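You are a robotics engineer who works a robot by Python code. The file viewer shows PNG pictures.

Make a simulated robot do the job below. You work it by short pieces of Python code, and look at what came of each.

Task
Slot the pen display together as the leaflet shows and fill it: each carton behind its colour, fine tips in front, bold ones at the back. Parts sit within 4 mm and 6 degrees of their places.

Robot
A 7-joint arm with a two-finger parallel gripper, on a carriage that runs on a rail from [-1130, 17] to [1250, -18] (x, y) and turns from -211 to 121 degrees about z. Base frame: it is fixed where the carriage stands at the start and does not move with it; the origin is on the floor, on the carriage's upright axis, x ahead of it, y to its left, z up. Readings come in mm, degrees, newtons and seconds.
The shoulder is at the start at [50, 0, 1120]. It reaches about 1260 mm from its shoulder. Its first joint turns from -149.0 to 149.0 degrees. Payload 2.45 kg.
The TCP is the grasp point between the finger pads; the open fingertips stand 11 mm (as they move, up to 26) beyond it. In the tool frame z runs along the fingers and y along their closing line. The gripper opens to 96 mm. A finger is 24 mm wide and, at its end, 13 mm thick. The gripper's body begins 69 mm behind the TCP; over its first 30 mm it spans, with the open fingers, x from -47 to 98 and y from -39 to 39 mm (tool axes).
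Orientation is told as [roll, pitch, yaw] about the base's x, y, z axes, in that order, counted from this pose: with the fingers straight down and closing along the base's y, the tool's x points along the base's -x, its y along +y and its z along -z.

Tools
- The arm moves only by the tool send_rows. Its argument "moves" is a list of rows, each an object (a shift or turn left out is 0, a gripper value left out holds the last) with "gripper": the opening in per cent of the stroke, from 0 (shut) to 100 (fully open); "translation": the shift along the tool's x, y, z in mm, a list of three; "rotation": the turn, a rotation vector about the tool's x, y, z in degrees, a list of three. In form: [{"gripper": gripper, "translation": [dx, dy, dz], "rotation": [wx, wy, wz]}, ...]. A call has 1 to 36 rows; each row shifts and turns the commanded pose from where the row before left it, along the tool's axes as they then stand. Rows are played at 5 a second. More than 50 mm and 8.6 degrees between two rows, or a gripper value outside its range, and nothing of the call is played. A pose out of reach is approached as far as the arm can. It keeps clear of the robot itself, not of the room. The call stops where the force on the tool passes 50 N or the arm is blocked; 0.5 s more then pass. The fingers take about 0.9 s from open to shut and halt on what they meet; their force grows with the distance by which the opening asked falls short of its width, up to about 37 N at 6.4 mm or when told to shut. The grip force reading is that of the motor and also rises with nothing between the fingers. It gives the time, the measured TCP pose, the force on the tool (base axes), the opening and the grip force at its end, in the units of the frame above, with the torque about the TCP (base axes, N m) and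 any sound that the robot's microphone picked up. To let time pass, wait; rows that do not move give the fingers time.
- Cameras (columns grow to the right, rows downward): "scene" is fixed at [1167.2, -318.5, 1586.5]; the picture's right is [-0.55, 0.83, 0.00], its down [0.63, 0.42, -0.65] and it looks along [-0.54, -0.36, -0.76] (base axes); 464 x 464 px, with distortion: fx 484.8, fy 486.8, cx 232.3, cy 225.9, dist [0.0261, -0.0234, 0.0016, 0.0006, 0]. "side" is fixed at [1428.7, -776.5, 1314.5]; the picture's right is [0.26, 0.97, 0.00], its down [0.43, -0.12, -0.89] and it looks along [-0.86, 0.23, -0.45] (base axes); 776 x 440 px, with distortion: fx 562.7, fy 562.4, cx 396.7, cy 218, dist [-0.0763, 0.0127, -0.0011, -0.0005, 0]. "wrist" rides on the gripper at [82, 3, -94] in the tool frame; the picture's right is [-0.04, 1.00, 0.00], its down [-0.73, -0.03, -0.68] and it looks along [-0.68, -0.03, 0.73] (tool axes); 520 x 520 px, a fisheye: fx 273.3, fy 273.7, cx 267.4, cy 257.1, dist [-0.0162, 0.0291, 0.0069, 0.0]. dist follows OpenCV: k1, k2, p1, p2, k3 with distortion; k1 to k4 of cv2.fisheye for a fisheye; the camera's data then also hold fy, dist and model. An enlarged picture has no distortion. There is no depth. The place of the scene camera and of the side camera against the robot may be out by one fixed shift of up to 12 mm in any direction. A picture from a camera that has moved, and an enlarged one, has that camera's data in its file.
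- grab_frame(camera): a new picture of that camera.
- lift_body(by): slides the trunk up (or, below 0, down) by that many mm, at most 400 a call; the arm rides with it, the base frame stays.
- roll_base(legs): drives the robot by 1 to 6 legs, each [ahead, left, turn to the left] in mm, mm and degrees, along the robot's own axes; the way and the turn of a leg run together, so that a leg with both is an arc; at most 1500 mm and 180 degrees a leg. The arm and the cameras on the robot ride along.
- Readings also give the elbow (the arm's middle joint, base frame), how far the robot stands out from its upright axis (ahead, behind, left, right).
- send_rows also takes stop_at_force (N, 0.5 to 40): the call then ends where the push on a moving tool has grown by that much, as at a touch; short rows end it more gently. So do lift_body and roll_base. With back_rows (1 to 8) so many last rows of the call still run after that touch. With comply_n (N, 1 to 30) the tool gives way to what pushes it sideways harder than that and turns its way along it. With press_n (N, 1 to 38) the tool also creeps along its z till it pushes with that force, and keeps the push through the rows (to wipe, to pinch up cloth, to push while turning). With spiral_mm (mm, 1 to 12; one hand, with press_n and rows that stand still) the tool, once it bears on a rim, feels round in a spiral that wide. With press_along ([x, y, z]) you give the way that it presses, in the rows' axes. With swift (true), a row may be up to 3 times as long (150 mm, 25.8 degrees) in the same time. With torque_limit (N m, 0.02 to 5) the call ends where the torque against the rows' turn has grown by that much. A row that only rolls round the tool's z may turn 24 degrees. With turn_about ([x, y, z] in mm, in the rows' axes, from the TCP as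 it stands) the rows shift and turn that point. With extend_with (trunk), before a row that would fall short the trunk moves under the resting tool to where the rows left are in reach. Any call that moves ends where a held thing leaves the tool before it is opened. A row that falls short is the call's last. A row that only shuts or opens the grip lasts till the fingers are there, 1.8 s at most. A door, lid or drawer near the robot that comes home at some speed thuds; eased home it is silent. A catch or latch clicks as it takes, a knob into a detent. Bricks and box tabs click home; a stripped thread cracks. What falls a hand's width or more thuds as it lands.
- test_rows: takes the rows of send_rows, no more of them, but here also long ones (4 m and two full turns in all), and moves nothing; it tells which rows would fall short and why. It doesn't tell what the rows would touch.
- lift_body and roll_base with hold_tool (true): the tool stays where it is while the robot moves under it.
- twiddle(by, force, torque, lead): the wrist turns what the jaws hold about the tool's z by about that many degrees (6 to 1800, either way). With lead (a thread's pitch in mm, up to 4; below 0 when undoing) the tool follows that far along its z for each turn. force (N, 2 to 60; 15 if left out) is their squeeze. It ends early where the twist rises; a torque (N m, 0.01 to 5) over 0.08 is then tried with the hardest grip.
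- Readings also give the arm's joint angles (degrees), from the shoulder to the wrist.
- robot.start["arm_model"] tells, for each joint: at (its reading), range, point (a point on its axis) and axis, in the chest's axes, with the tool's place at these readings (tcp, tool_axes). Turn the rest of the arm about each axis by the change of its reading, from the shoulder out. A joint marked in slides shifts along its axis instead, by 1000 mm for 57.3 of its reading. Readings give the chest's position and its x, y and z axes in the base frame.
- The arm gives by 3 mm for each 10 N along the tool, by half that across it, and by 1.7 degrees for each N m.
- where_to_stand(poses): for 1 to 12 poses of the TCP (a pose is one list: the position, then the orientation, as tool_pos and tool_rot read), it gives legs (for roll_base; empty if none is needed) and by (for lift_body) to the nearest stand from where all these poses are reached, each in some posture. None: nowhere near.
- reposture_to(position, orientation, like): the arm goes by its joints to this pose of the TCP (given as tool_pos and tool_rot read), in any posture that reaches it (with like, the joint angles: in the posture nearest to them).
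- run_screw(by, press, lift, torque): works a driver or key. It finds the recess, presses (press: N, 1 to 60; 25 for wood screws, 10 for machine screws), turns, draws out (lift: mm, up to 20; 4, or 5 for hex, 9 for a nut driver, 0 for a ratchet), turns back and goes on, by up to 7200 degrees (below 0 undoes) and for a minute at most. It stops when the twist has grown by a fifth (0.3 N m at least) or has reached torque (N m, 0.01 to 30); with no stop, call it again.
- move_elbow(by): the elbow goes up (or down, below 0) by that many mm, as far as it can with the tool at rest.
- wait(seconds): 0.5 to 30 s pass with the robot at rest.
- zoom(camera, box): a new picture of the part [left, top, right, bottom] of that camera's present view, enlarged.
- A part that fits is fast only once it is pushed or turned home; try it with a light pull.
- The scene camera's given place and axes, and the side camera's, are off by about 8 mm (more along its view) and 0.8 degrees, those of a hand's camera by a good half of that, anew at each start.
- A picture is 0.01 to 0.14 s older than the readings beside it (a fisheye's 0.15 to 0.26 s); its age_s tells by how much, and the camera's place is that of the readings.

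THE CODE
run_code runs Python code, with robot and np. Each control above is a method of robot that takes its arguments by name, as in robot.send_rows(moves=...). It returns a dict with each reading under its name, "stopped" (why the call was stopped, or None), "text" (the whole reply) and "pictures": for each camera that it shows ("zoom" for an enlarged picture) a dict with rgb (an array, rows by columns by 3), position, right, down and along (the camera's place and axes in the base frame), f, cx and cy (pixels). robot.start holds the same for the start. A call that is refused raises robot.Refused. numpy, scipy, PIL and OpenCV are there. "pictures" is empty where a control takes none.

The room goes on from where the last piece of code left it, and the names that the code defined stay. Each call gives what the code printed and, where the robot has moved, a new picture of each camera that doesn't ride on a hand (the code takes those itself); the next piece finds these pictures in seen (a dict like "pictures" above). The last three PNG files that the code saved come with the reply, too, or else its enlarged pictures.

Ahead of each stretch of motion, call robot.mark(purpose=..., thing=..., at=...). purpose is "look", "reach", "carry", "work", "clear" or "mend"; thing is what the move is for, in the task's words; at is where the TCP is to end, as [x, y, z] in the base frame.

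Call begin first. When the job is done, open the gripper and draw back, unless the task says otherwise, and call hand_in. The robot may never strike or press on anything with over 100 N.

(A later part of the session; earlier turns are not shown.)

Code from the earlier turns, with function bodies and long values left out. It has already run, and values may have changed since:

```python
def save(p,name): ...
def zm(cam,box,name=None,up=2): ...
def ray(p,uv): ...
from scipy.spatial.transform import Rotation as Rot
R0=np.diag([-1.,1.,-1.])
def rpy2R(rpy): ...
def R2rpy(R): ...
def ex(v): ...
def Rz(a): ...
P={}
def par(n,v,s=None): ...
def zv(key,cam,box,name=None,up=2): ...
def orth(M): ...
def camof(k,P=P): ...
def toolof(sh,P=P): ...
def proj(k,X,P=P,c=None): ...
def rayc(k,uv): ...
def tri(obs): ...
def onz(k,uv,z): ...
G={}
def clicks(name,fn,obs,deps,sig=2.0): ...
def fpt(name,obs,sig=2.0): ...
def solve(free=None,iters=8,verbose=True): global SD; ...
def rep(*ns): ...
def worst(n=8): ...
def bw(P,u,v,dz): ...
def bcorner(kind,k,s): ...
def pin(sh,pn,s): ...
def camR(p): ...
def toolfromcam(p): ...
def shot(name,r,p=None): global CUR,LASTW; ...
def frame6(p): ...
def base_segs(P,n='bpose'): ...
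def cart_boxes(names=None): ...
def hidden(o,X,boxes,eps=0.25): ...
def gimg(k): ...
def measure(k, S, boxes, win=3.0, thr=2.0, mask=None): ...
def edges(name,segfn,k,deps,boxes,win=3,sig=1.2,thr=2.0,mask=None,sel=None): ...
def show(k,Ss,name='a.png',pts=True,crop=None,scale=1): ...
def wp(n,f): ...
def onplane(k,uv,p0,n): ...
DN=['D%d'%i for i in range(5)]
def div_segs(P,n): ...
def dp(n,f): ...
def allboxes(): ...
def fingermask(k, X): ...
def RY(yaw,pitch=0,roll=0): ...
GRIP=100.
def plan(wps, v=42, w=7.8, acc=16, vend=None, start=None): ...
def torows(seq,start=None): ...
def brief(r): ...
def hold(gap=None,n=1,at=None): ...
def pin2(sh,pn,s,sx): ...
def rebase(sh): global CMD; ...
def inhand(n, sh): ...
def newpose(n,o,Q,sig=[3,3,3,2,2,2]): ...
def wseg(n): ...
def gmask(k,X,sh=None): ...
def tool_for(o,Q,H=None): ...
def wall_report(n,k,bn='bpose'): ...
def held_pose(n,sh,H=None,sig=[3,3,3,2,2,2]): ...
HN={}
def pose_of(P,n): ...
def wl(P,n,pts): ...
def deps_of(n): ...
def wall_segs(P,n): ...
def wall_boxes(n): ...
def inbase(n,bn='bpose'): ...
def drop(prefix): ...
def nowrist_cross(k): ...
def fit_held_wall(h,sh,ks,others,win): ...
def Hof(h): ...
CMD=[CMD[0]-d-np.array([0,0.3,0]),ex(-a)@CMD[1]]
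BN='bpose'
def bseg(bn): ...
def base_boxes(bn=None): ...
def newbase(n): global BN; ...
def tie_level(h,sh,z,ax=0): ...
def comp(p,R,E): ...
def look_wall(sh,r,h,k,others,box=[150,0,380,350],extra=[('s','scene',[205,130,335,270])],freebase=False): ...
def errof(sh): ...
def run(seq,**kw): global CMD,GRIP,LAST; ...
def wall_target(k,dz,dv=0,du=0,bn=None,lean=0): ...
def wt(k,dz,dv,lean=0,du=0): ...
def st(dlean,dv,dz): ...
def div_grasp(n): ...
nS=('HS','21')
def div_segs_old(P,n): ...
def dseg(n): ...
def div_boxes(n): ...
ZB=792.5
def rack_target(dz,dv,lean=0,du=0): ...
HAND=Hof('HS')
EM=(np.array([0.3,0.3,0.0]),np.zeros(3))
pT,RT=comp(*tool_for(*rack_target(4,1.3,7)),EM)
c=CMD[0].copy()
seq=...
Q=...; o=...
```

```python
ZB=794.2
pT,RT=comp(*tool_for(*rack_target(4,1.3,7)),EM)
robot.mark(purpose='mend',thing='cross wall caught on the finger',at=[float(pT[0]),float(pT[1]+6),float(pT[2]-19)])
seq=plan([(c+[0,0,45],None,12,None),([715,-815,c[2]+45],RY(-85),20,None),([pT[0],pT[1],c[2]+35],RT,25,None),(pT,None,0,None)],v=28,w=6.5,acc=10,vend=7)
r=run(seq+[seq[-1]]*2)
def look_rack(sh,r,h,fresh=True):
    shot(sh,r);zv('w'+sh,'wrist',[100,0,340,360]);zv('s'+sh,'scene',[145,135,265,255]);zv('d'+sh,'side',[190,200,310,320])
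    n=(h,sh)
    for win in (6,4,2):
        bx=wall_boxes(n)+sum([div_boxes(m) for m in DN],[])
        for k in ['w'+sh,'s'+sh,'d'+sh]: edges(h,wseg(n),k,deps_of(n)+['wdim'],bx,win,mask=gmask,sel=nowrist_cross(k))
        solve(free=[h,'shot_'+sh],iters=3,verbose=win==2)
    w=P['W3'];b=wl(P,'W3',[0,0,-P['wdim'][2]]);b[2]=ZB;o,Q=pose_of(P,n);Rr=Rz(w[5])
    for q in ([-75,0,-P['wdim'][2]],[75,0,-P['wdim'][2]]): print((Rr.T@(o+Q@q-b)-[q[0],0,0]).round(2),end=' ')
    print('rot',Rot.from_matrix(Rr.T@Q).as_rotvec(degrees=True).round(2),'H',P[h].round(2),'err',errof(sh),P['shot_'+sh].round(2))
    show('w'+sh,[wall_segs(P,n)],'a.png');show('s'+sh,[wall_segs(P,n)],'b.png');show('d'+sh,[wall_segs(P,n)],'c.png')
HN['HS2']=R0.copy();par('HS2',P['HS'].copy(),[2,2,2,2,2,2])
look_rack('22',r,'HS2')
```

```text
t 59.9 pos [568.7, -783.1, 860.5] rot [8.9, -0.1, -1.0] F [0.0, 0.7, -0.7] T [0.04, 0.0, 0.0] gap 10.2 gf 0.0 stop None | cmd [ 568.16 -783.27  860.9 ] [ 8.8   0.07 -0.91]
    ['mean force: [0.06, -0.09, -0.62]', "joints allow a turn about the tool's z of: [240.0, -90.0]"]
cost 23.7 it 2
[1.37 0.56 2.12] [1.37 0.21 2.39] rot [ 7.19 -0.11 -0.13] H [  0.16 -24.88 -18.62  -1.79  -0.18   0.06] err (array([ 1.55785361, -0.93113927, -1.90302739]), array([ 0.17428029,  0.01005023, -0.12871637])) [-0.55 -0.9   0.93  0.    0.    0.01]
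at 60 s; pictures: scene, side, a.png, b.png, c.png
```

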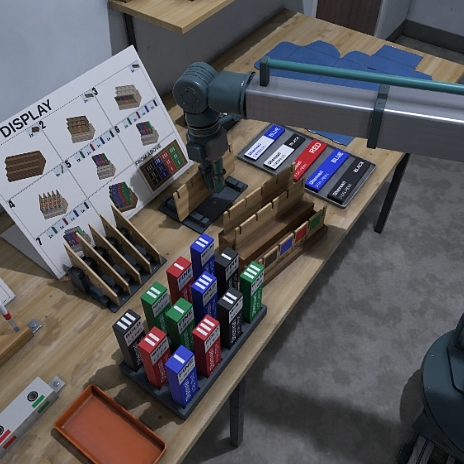

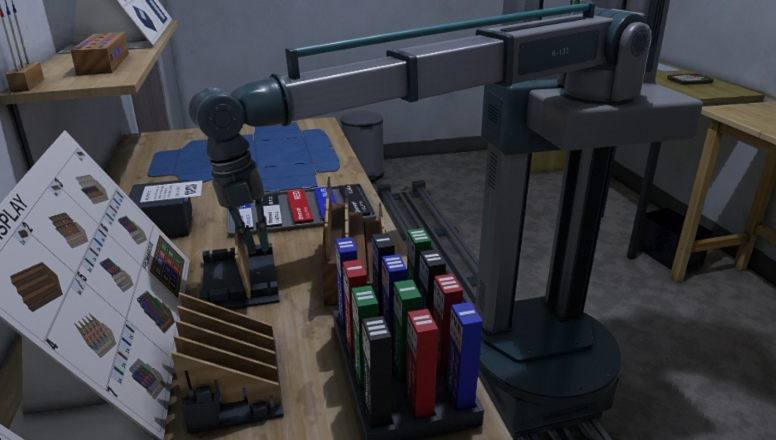

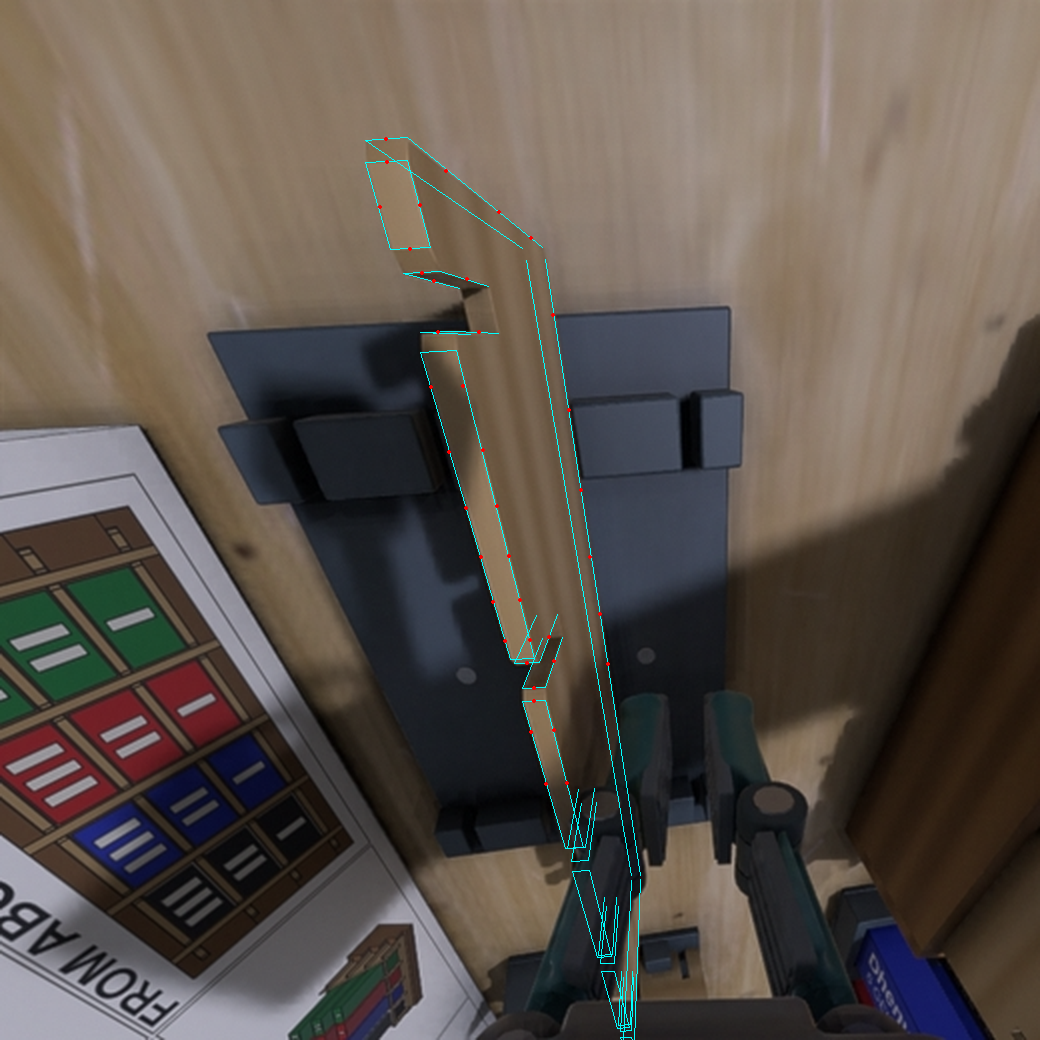

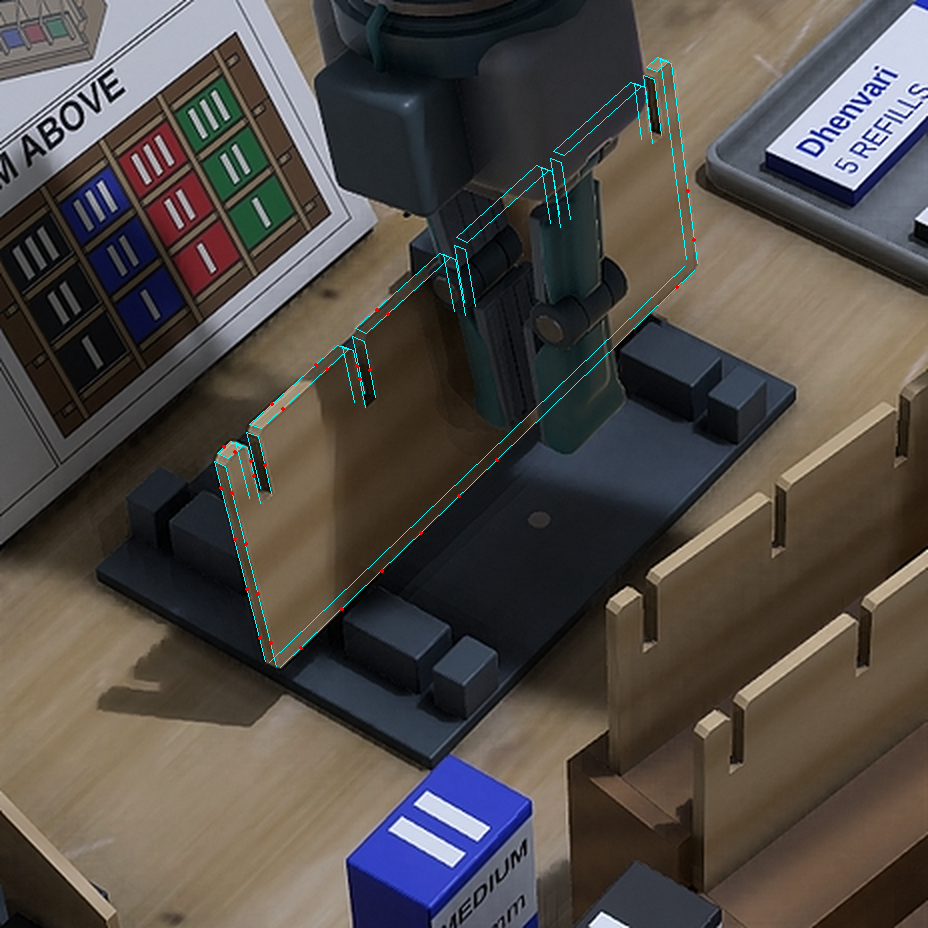

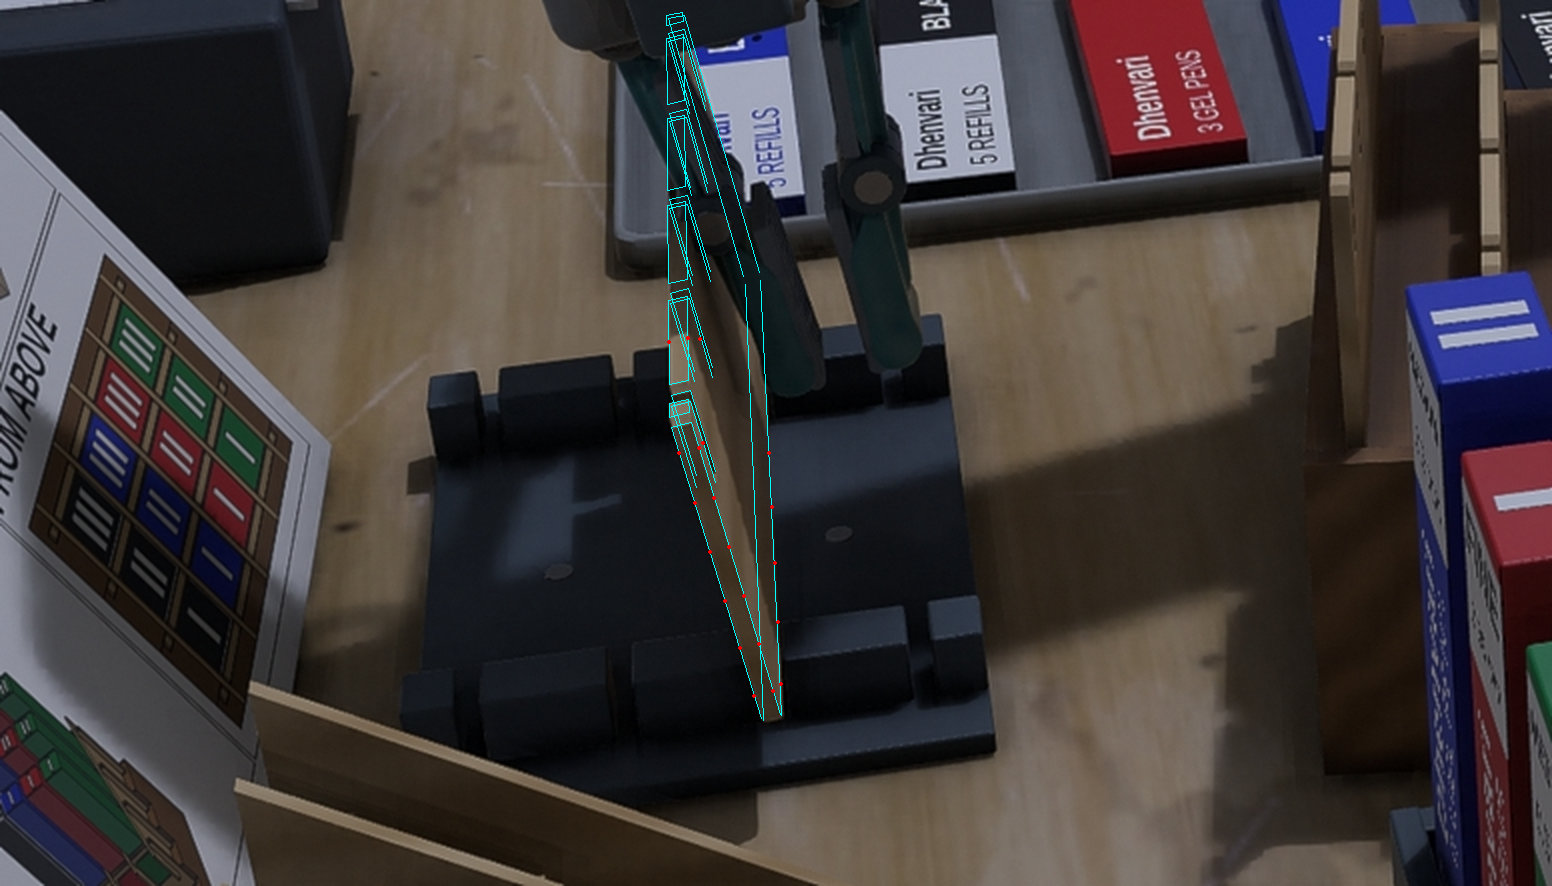

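```python
E=errof('22');HAND=Hof('HS2')
def rt(dz,dv,lean=0):
    p,R=comp(*tool_for(*rack_target(dz,dv,lean,1.0)),(E[0]*[.7,.7,.6],E[1]*.7));return (p,R,GRIP)
seq=[rt(1.5,1.1,7),rt(-0.3,1.2,7),rt(-0.8,0.7,7),rt(-1.1,0,7),rt(-1.6,-0.7,7)]
r=run(seq+[seq[-1]]*2,stop_at_force=8)
look_rack('23',r,'HS2')
```

```text
t 61.5 pos [568.2, -784.1, 855.7] rot [9.0, -0.1, -1.0] F [0.1, 1.2, 0.4] T [0.04, -0.03, 0.02] gap 10.2 gf 0.1 stop None | cmd [ 568.31 -784.43  856.23] [ 8.67  0.17 -0.81]
    ['mean force: [0.07, 0.86, -0.34]', "joints allow a turn about the tool's z of: [240.0, -90.0]"]
cost 56.6 it 2
[ 0.06 -0.06 -2.71] [ 0.06 -0.37 -2.12] rot [ 7.29 -0.23 -0.1 ] H [  0.15 -24.9  -18.54  -1.69  -0.27   0.03] err (array([-0.10155032, -0.4908045 , -1.83481892]), array([ 0.3085048 , -0.13893854, -0.16994871])) [ 0.9  -0.78  0.08  0.04 -0.   -0.01]
at 62 s; pictures: scene, side, a.png, b.png, c.png
```

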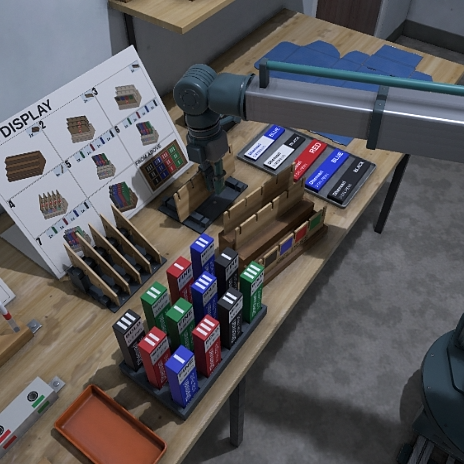

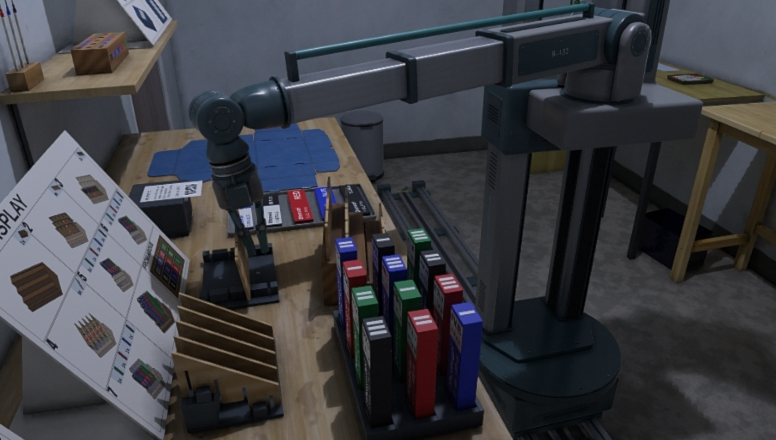

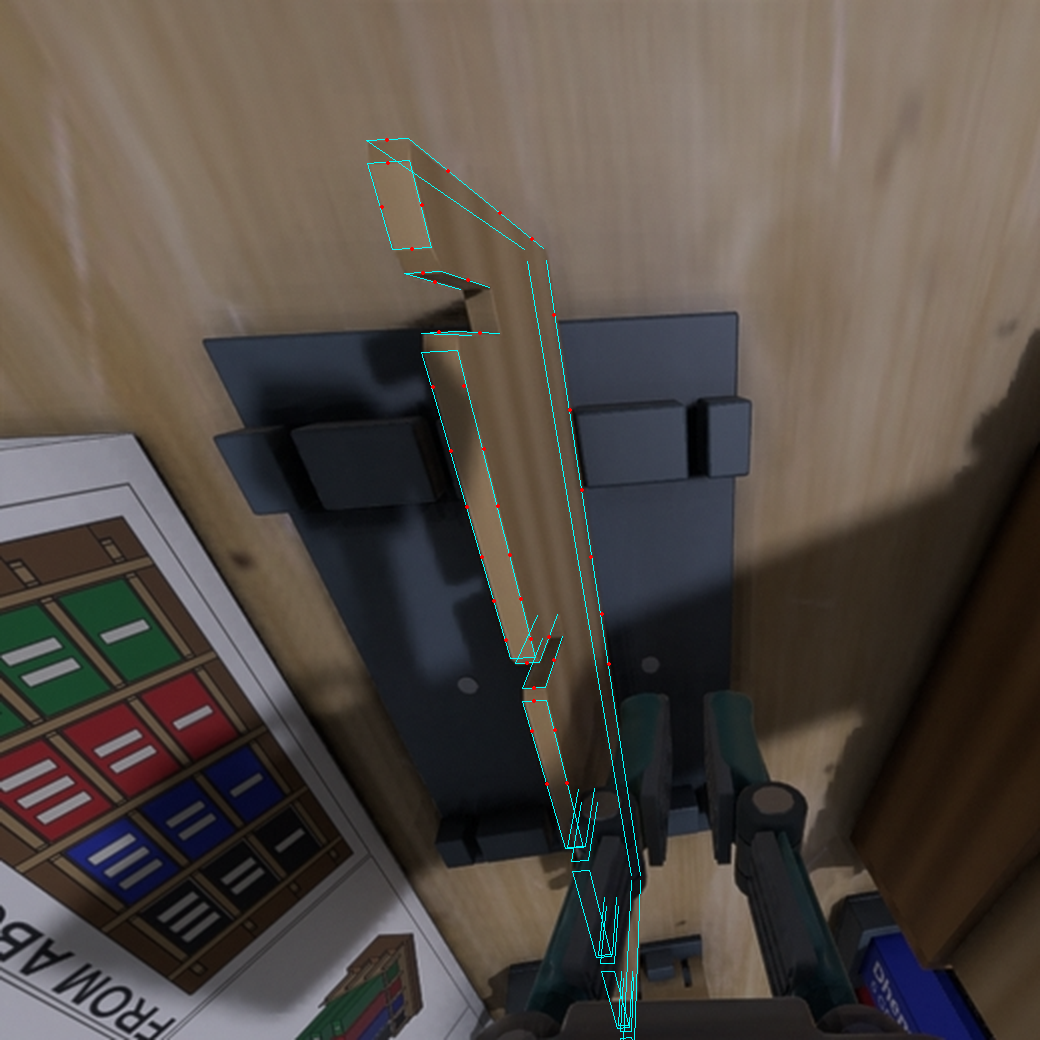

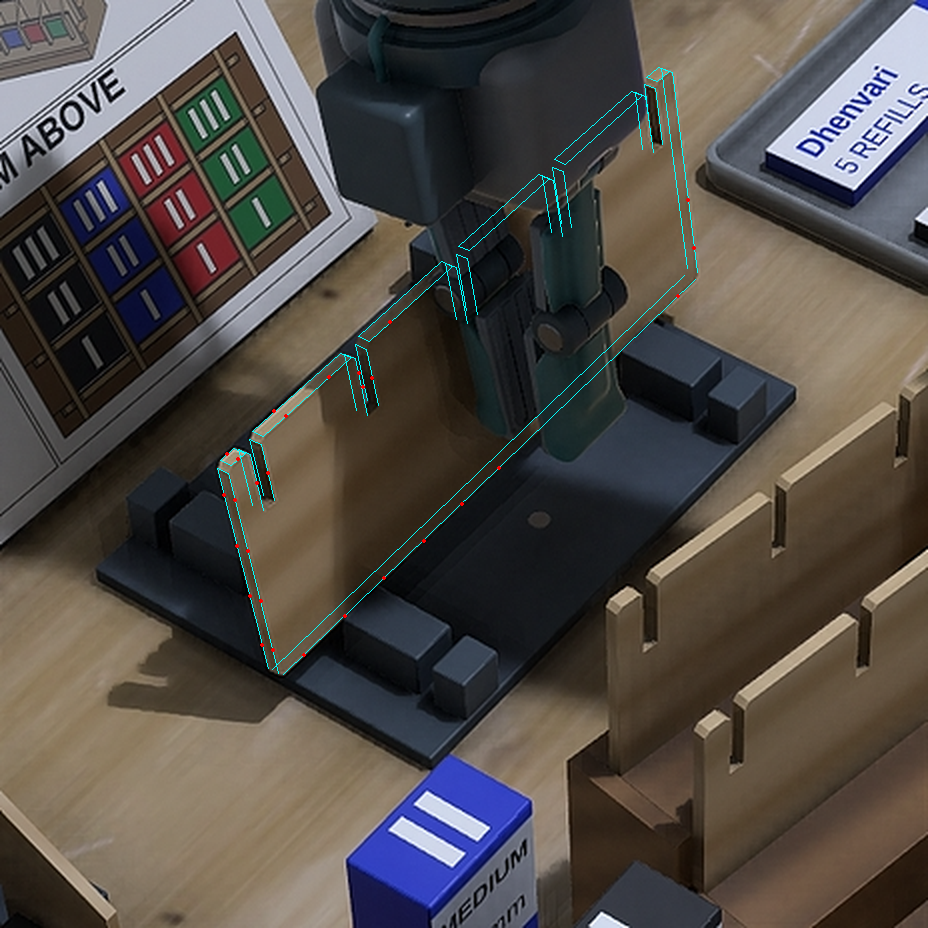

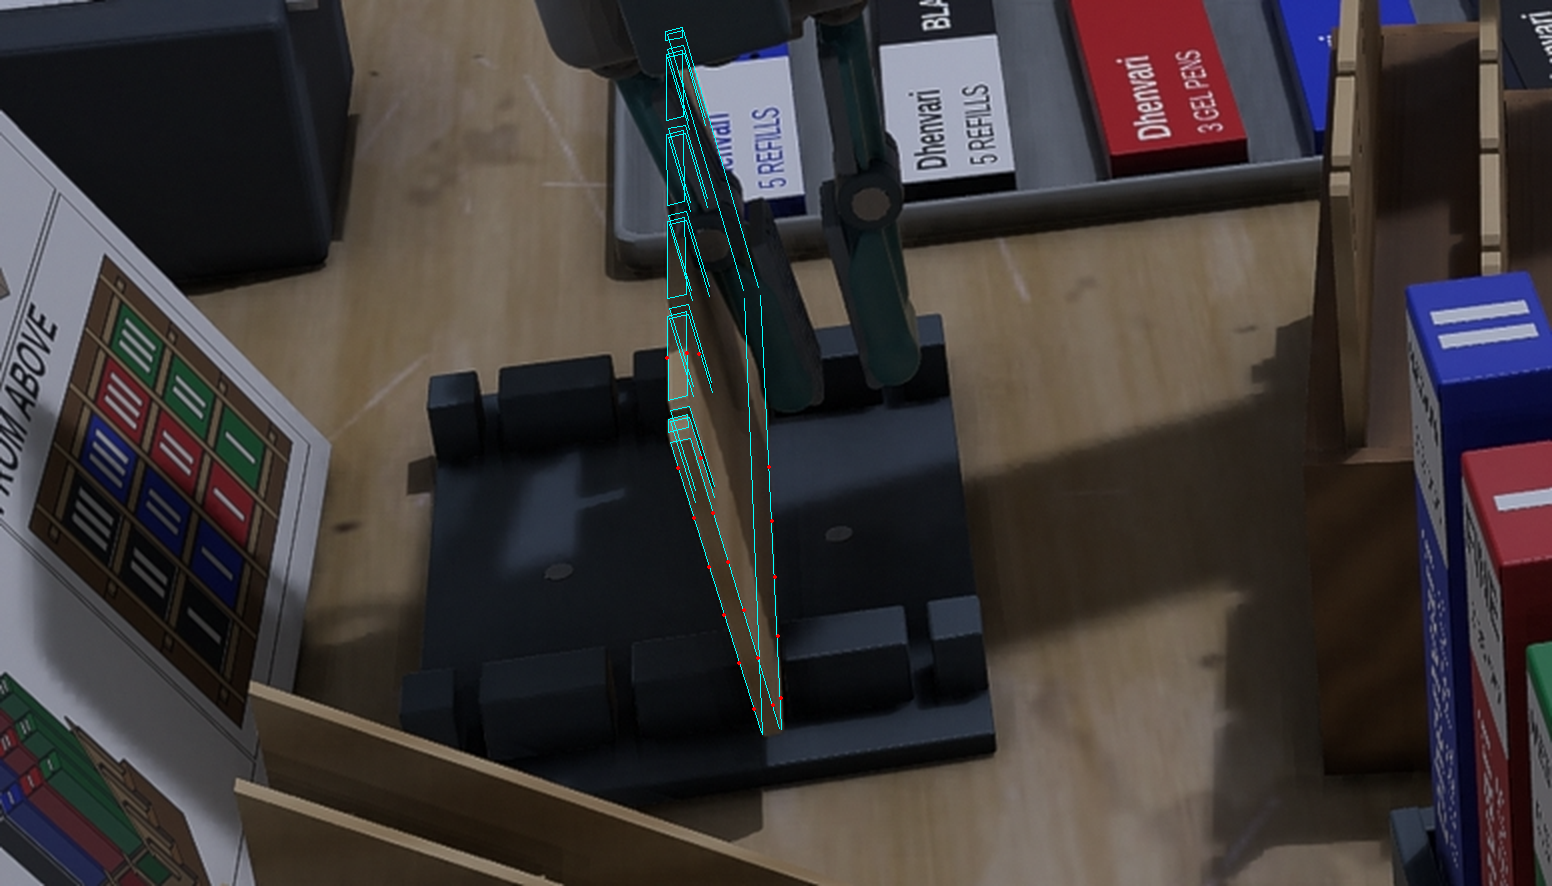

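```python
HAND=Hof('HS2');bl=HAND[0]+HAND[1]@[0,0,-P['wdim'][2]]
b0=CMD[0]+CMD[1]@bl;R_=CMD[1].copy();Rb=Rz(P['W3'][5]);uax=Rb[:,0]
seq=[st(-1.5,0.1,-0.7),st(-3.8,0.2,-1.6),st(-6.0,0.3,-3.0),st(-7.1,0.4,-6),st(-7.1,0.4,-9.5),st(-7.1,0.4,-12.5),st(-7.1,0.4,-15)]
r=run(seq,stop_at_force=5)
look_rack('24',r,'HS2')
```

```text
t 63.8 pos [567.7, -775.9, 840.3] rot [2.0, 0.2, -1.0] F [0.4, 0.2, 1.3] T [-0.02, 0.01, 0.01] gap 10.2 gf 0.1 stop stopped in row 7: the force on the tool changed by as much as was asked; the commanded pose now lies on the row's line, as far along as the tool got | cmd [ 568.43 -776.44  839.8 ] [ 1.57  0.18 -0.83]
    ["joints allow a turn about the tool's z of: [240.0, -100.0]", "stopped in row 7: the force on the tool changed by as much as was asked; the commanded pose now lies on the row's line, as far along as the tool got"]
cost 79.9 it 2
[  0.11   0.51 -15.37] [  0.11   0.38 -15.33] rot [ 0.12 -0.02 -0.05] H [  0.17 -24.9  -18.51  -1.71  -0.28   0.04] err (array([ 0.19396846, -0.13304541, -0.99389067]), array([ 0.26119684,  0.07639686, -0.12464623])) [-0.64  1.   -0.08 -0.    0.01  0.01]
at 64 s; pictures: scene, side, a.png, b.png, c.png
```

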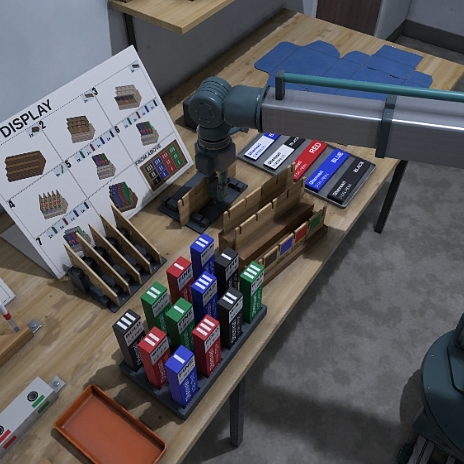

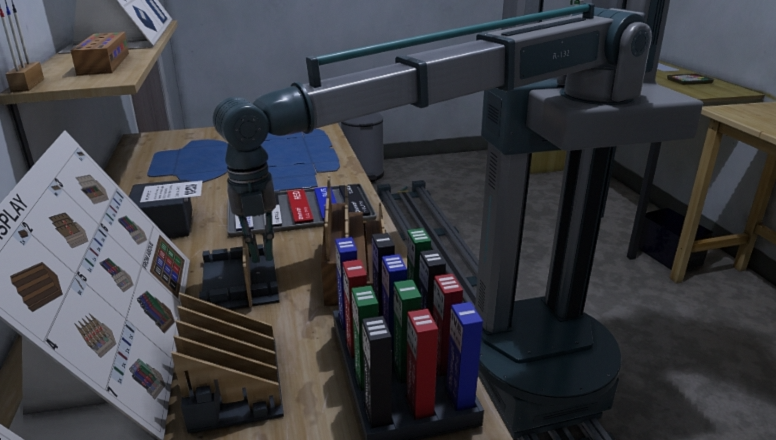

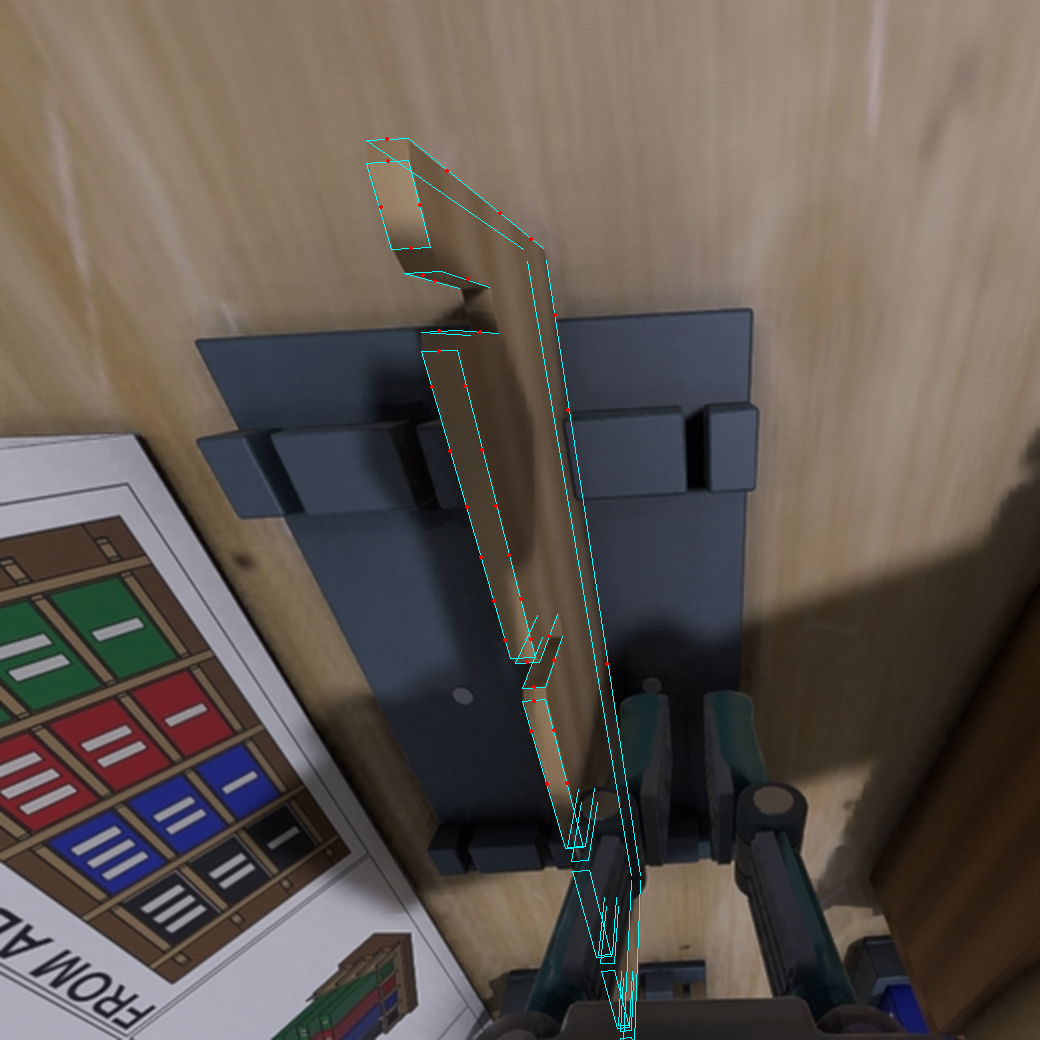

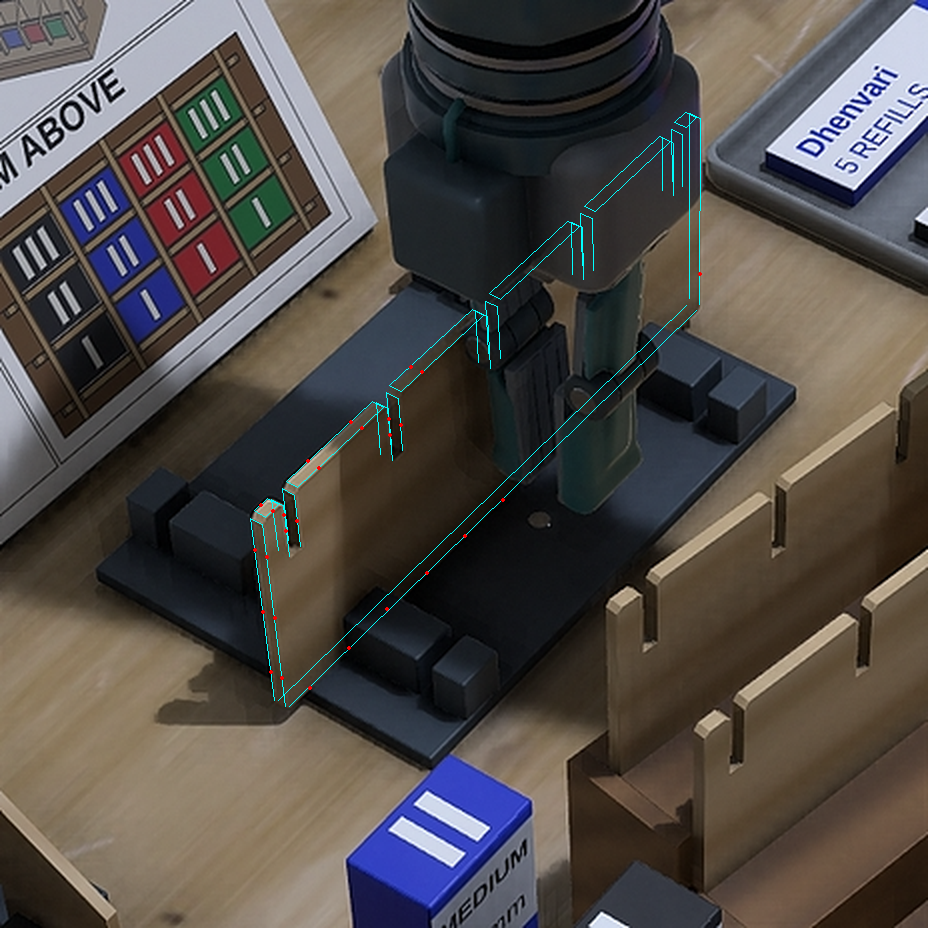

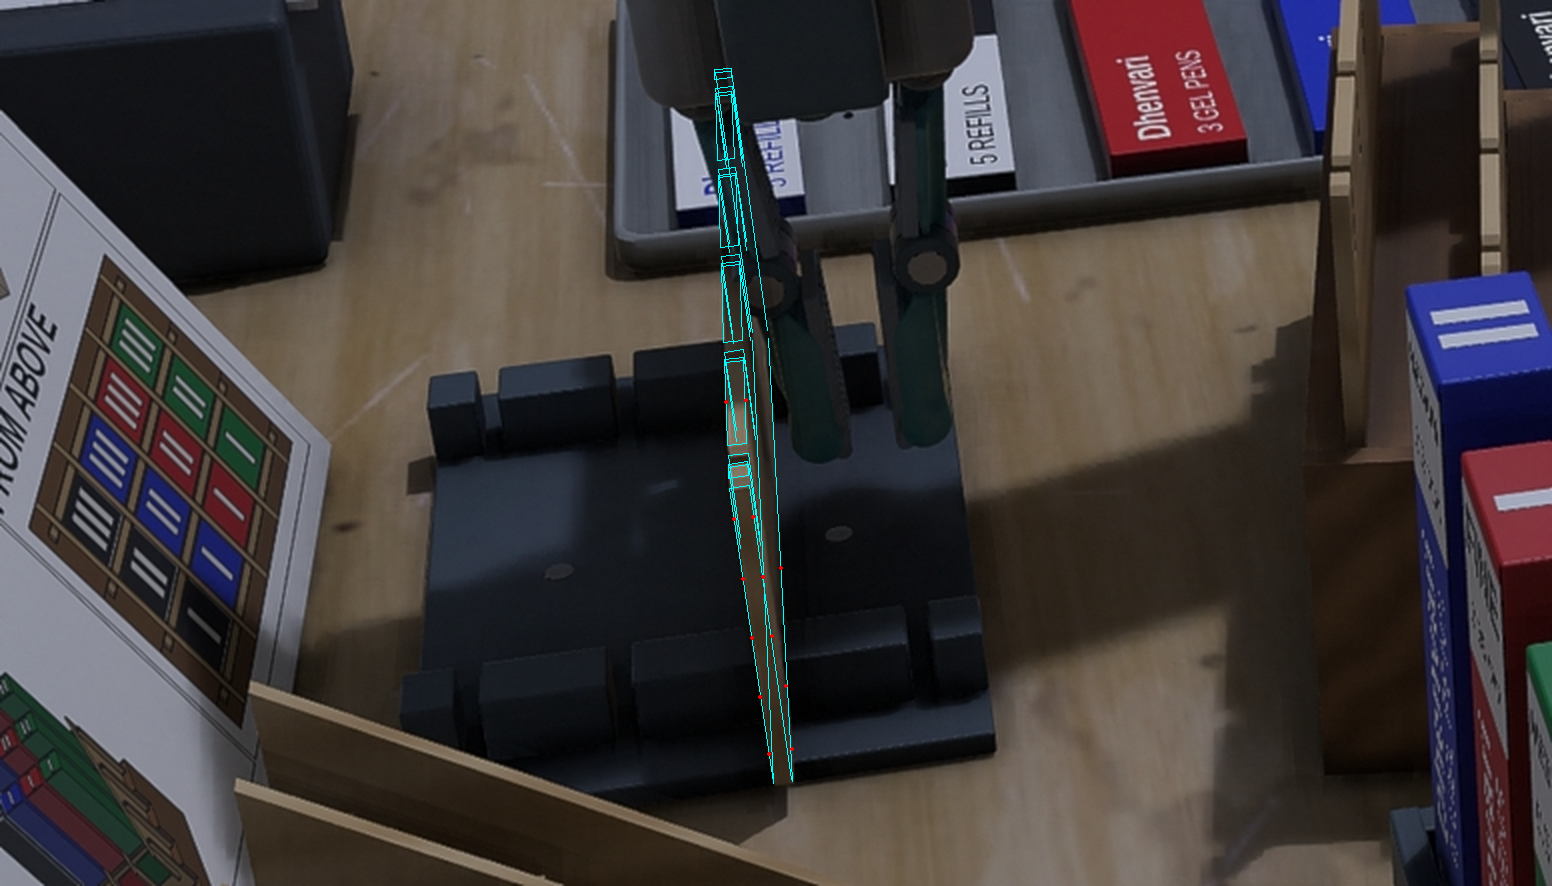

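```python
c=CMD[0].copy()
seq=plan([(c+Rb@[0,18,2],None,0,None)],v=2.5,acc=3)
r=run(seq,stop_at_force=15)
shot('25',r);zv('w25','wrist',[100,0,340,360],'a.png');zv('d25','side',[190,200,310,320],'c.png');
```

```text
t 66.0 pos [568.9, -758.4, 843.6] rot [1.8, 0.0, -1.0] F [-0.1, -0.1, 0.7] T [0.0, -0.02, -0.03] gap 10.2 gf 0.1 stop None | cmd [ 568.71 -758.44  841.8 ] [ 1.57  0.18 -0.83]
    ["joints allow a turn about the tool's z of: [240.0, -100.0]"]
at 66 s; pictures: scene, side, a.png, c.png
```

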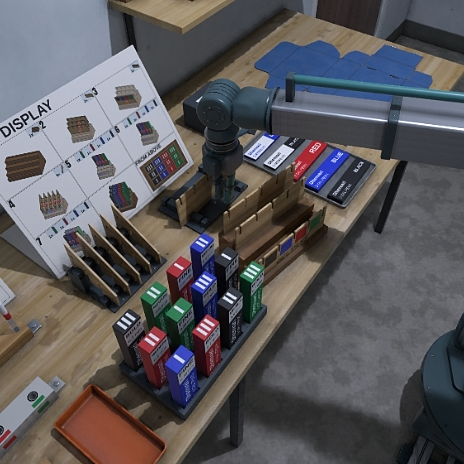

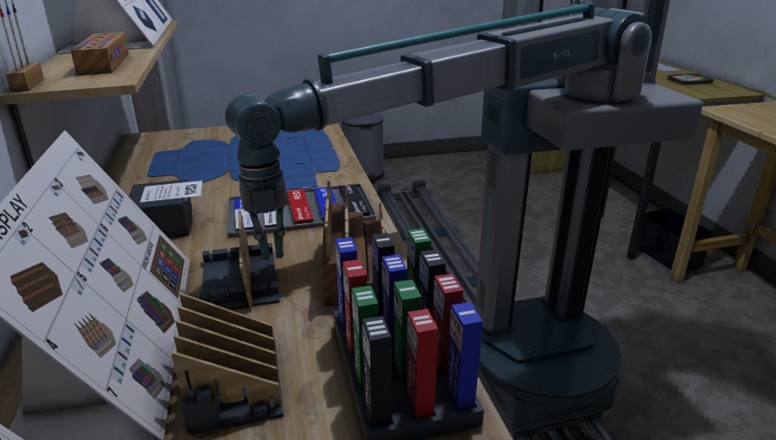

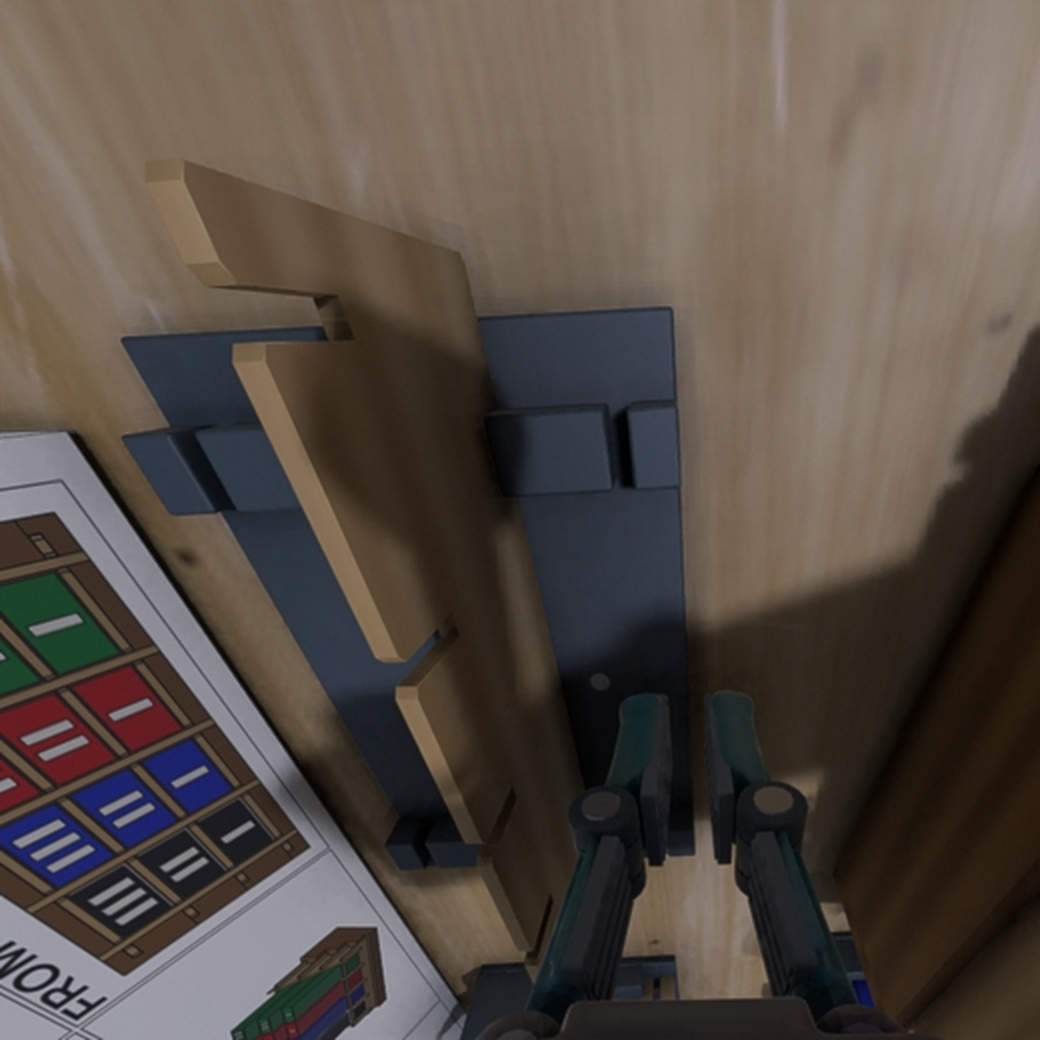

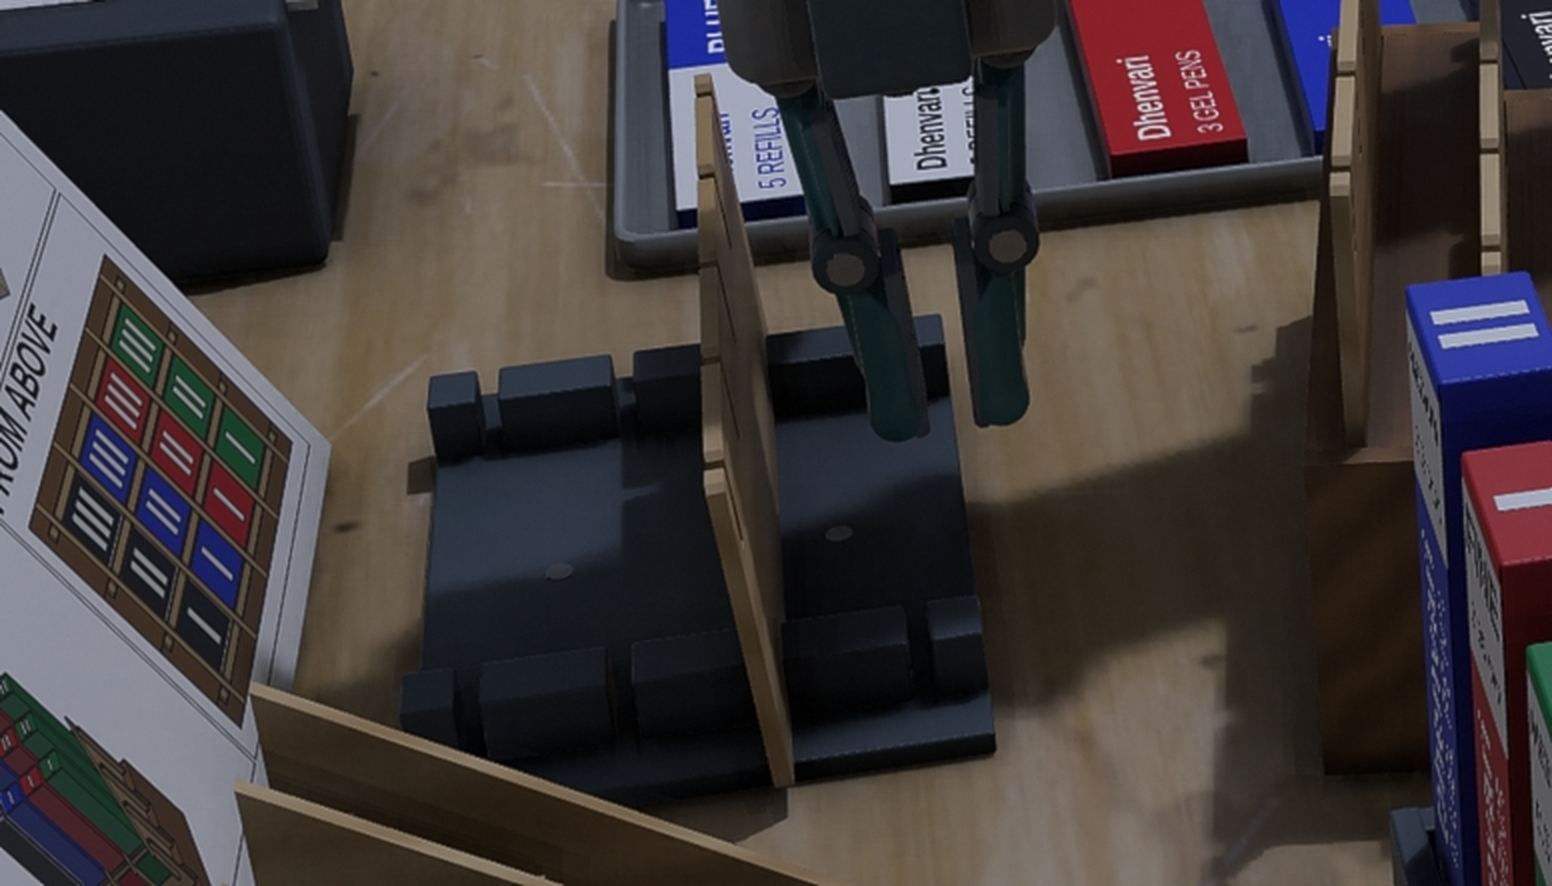

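```python
w=P['W3'].copy();par('WR',[w[0]+1,w[1]-5,w[2],4,0,w[5]],[3,3,.3,3,.1,1])
zv('s25','scene',[145,135,265,255]);zv('s25b','scene',[205,145,335,290]);zv('d25b','side',[300,165,400,280])
newbase('b25')
for win in (8,4,2):
    bx=wall_boxes('WR')
    for k in ['s25','d25']+(['w25'] if win<8 else []): edges('WR',wseg('WR'),k,['WR','wdim'],bx,win,mask=gmask,sel=nowrist_cross(k))
    bx=sum([wall_boxes(m) for m in ['A0','A1','A3']],[])+base_boxes()+cart_boxes()
    for k in ['s25b','d25b']: edges('base',bseg(BN),k,[BN,'bdim'],bx,min(win,4),mask=gmask)
    solve(free=['WR','shot_25',BN],iters=3)
rep('WR',BN,'b20');show('d25',[wall_segs(P,'WR')],'a.png');show('s25b',[base_segs(P,BN)]+[wall_segs(P,n) for n in ['A0','A1','A3']],'b.png')
```

```text
cost 222.3 it 2
cost 169.1 it 2
cost 104.3 it 2
WR [ 568.47 -807.32  856.14    4.     -0.06   -0.85] +- [0.14 0.07 0.15 0.07 0.06 0.04]
b25 [ 583.63 -658.83  -10.71  852.25] +- [0.15 0.05 0.04 0.02]
b20 [ 583.47 -658.92  -10.88  852.25] +- 0
at 66 s; pictures: a.png, b.png
```

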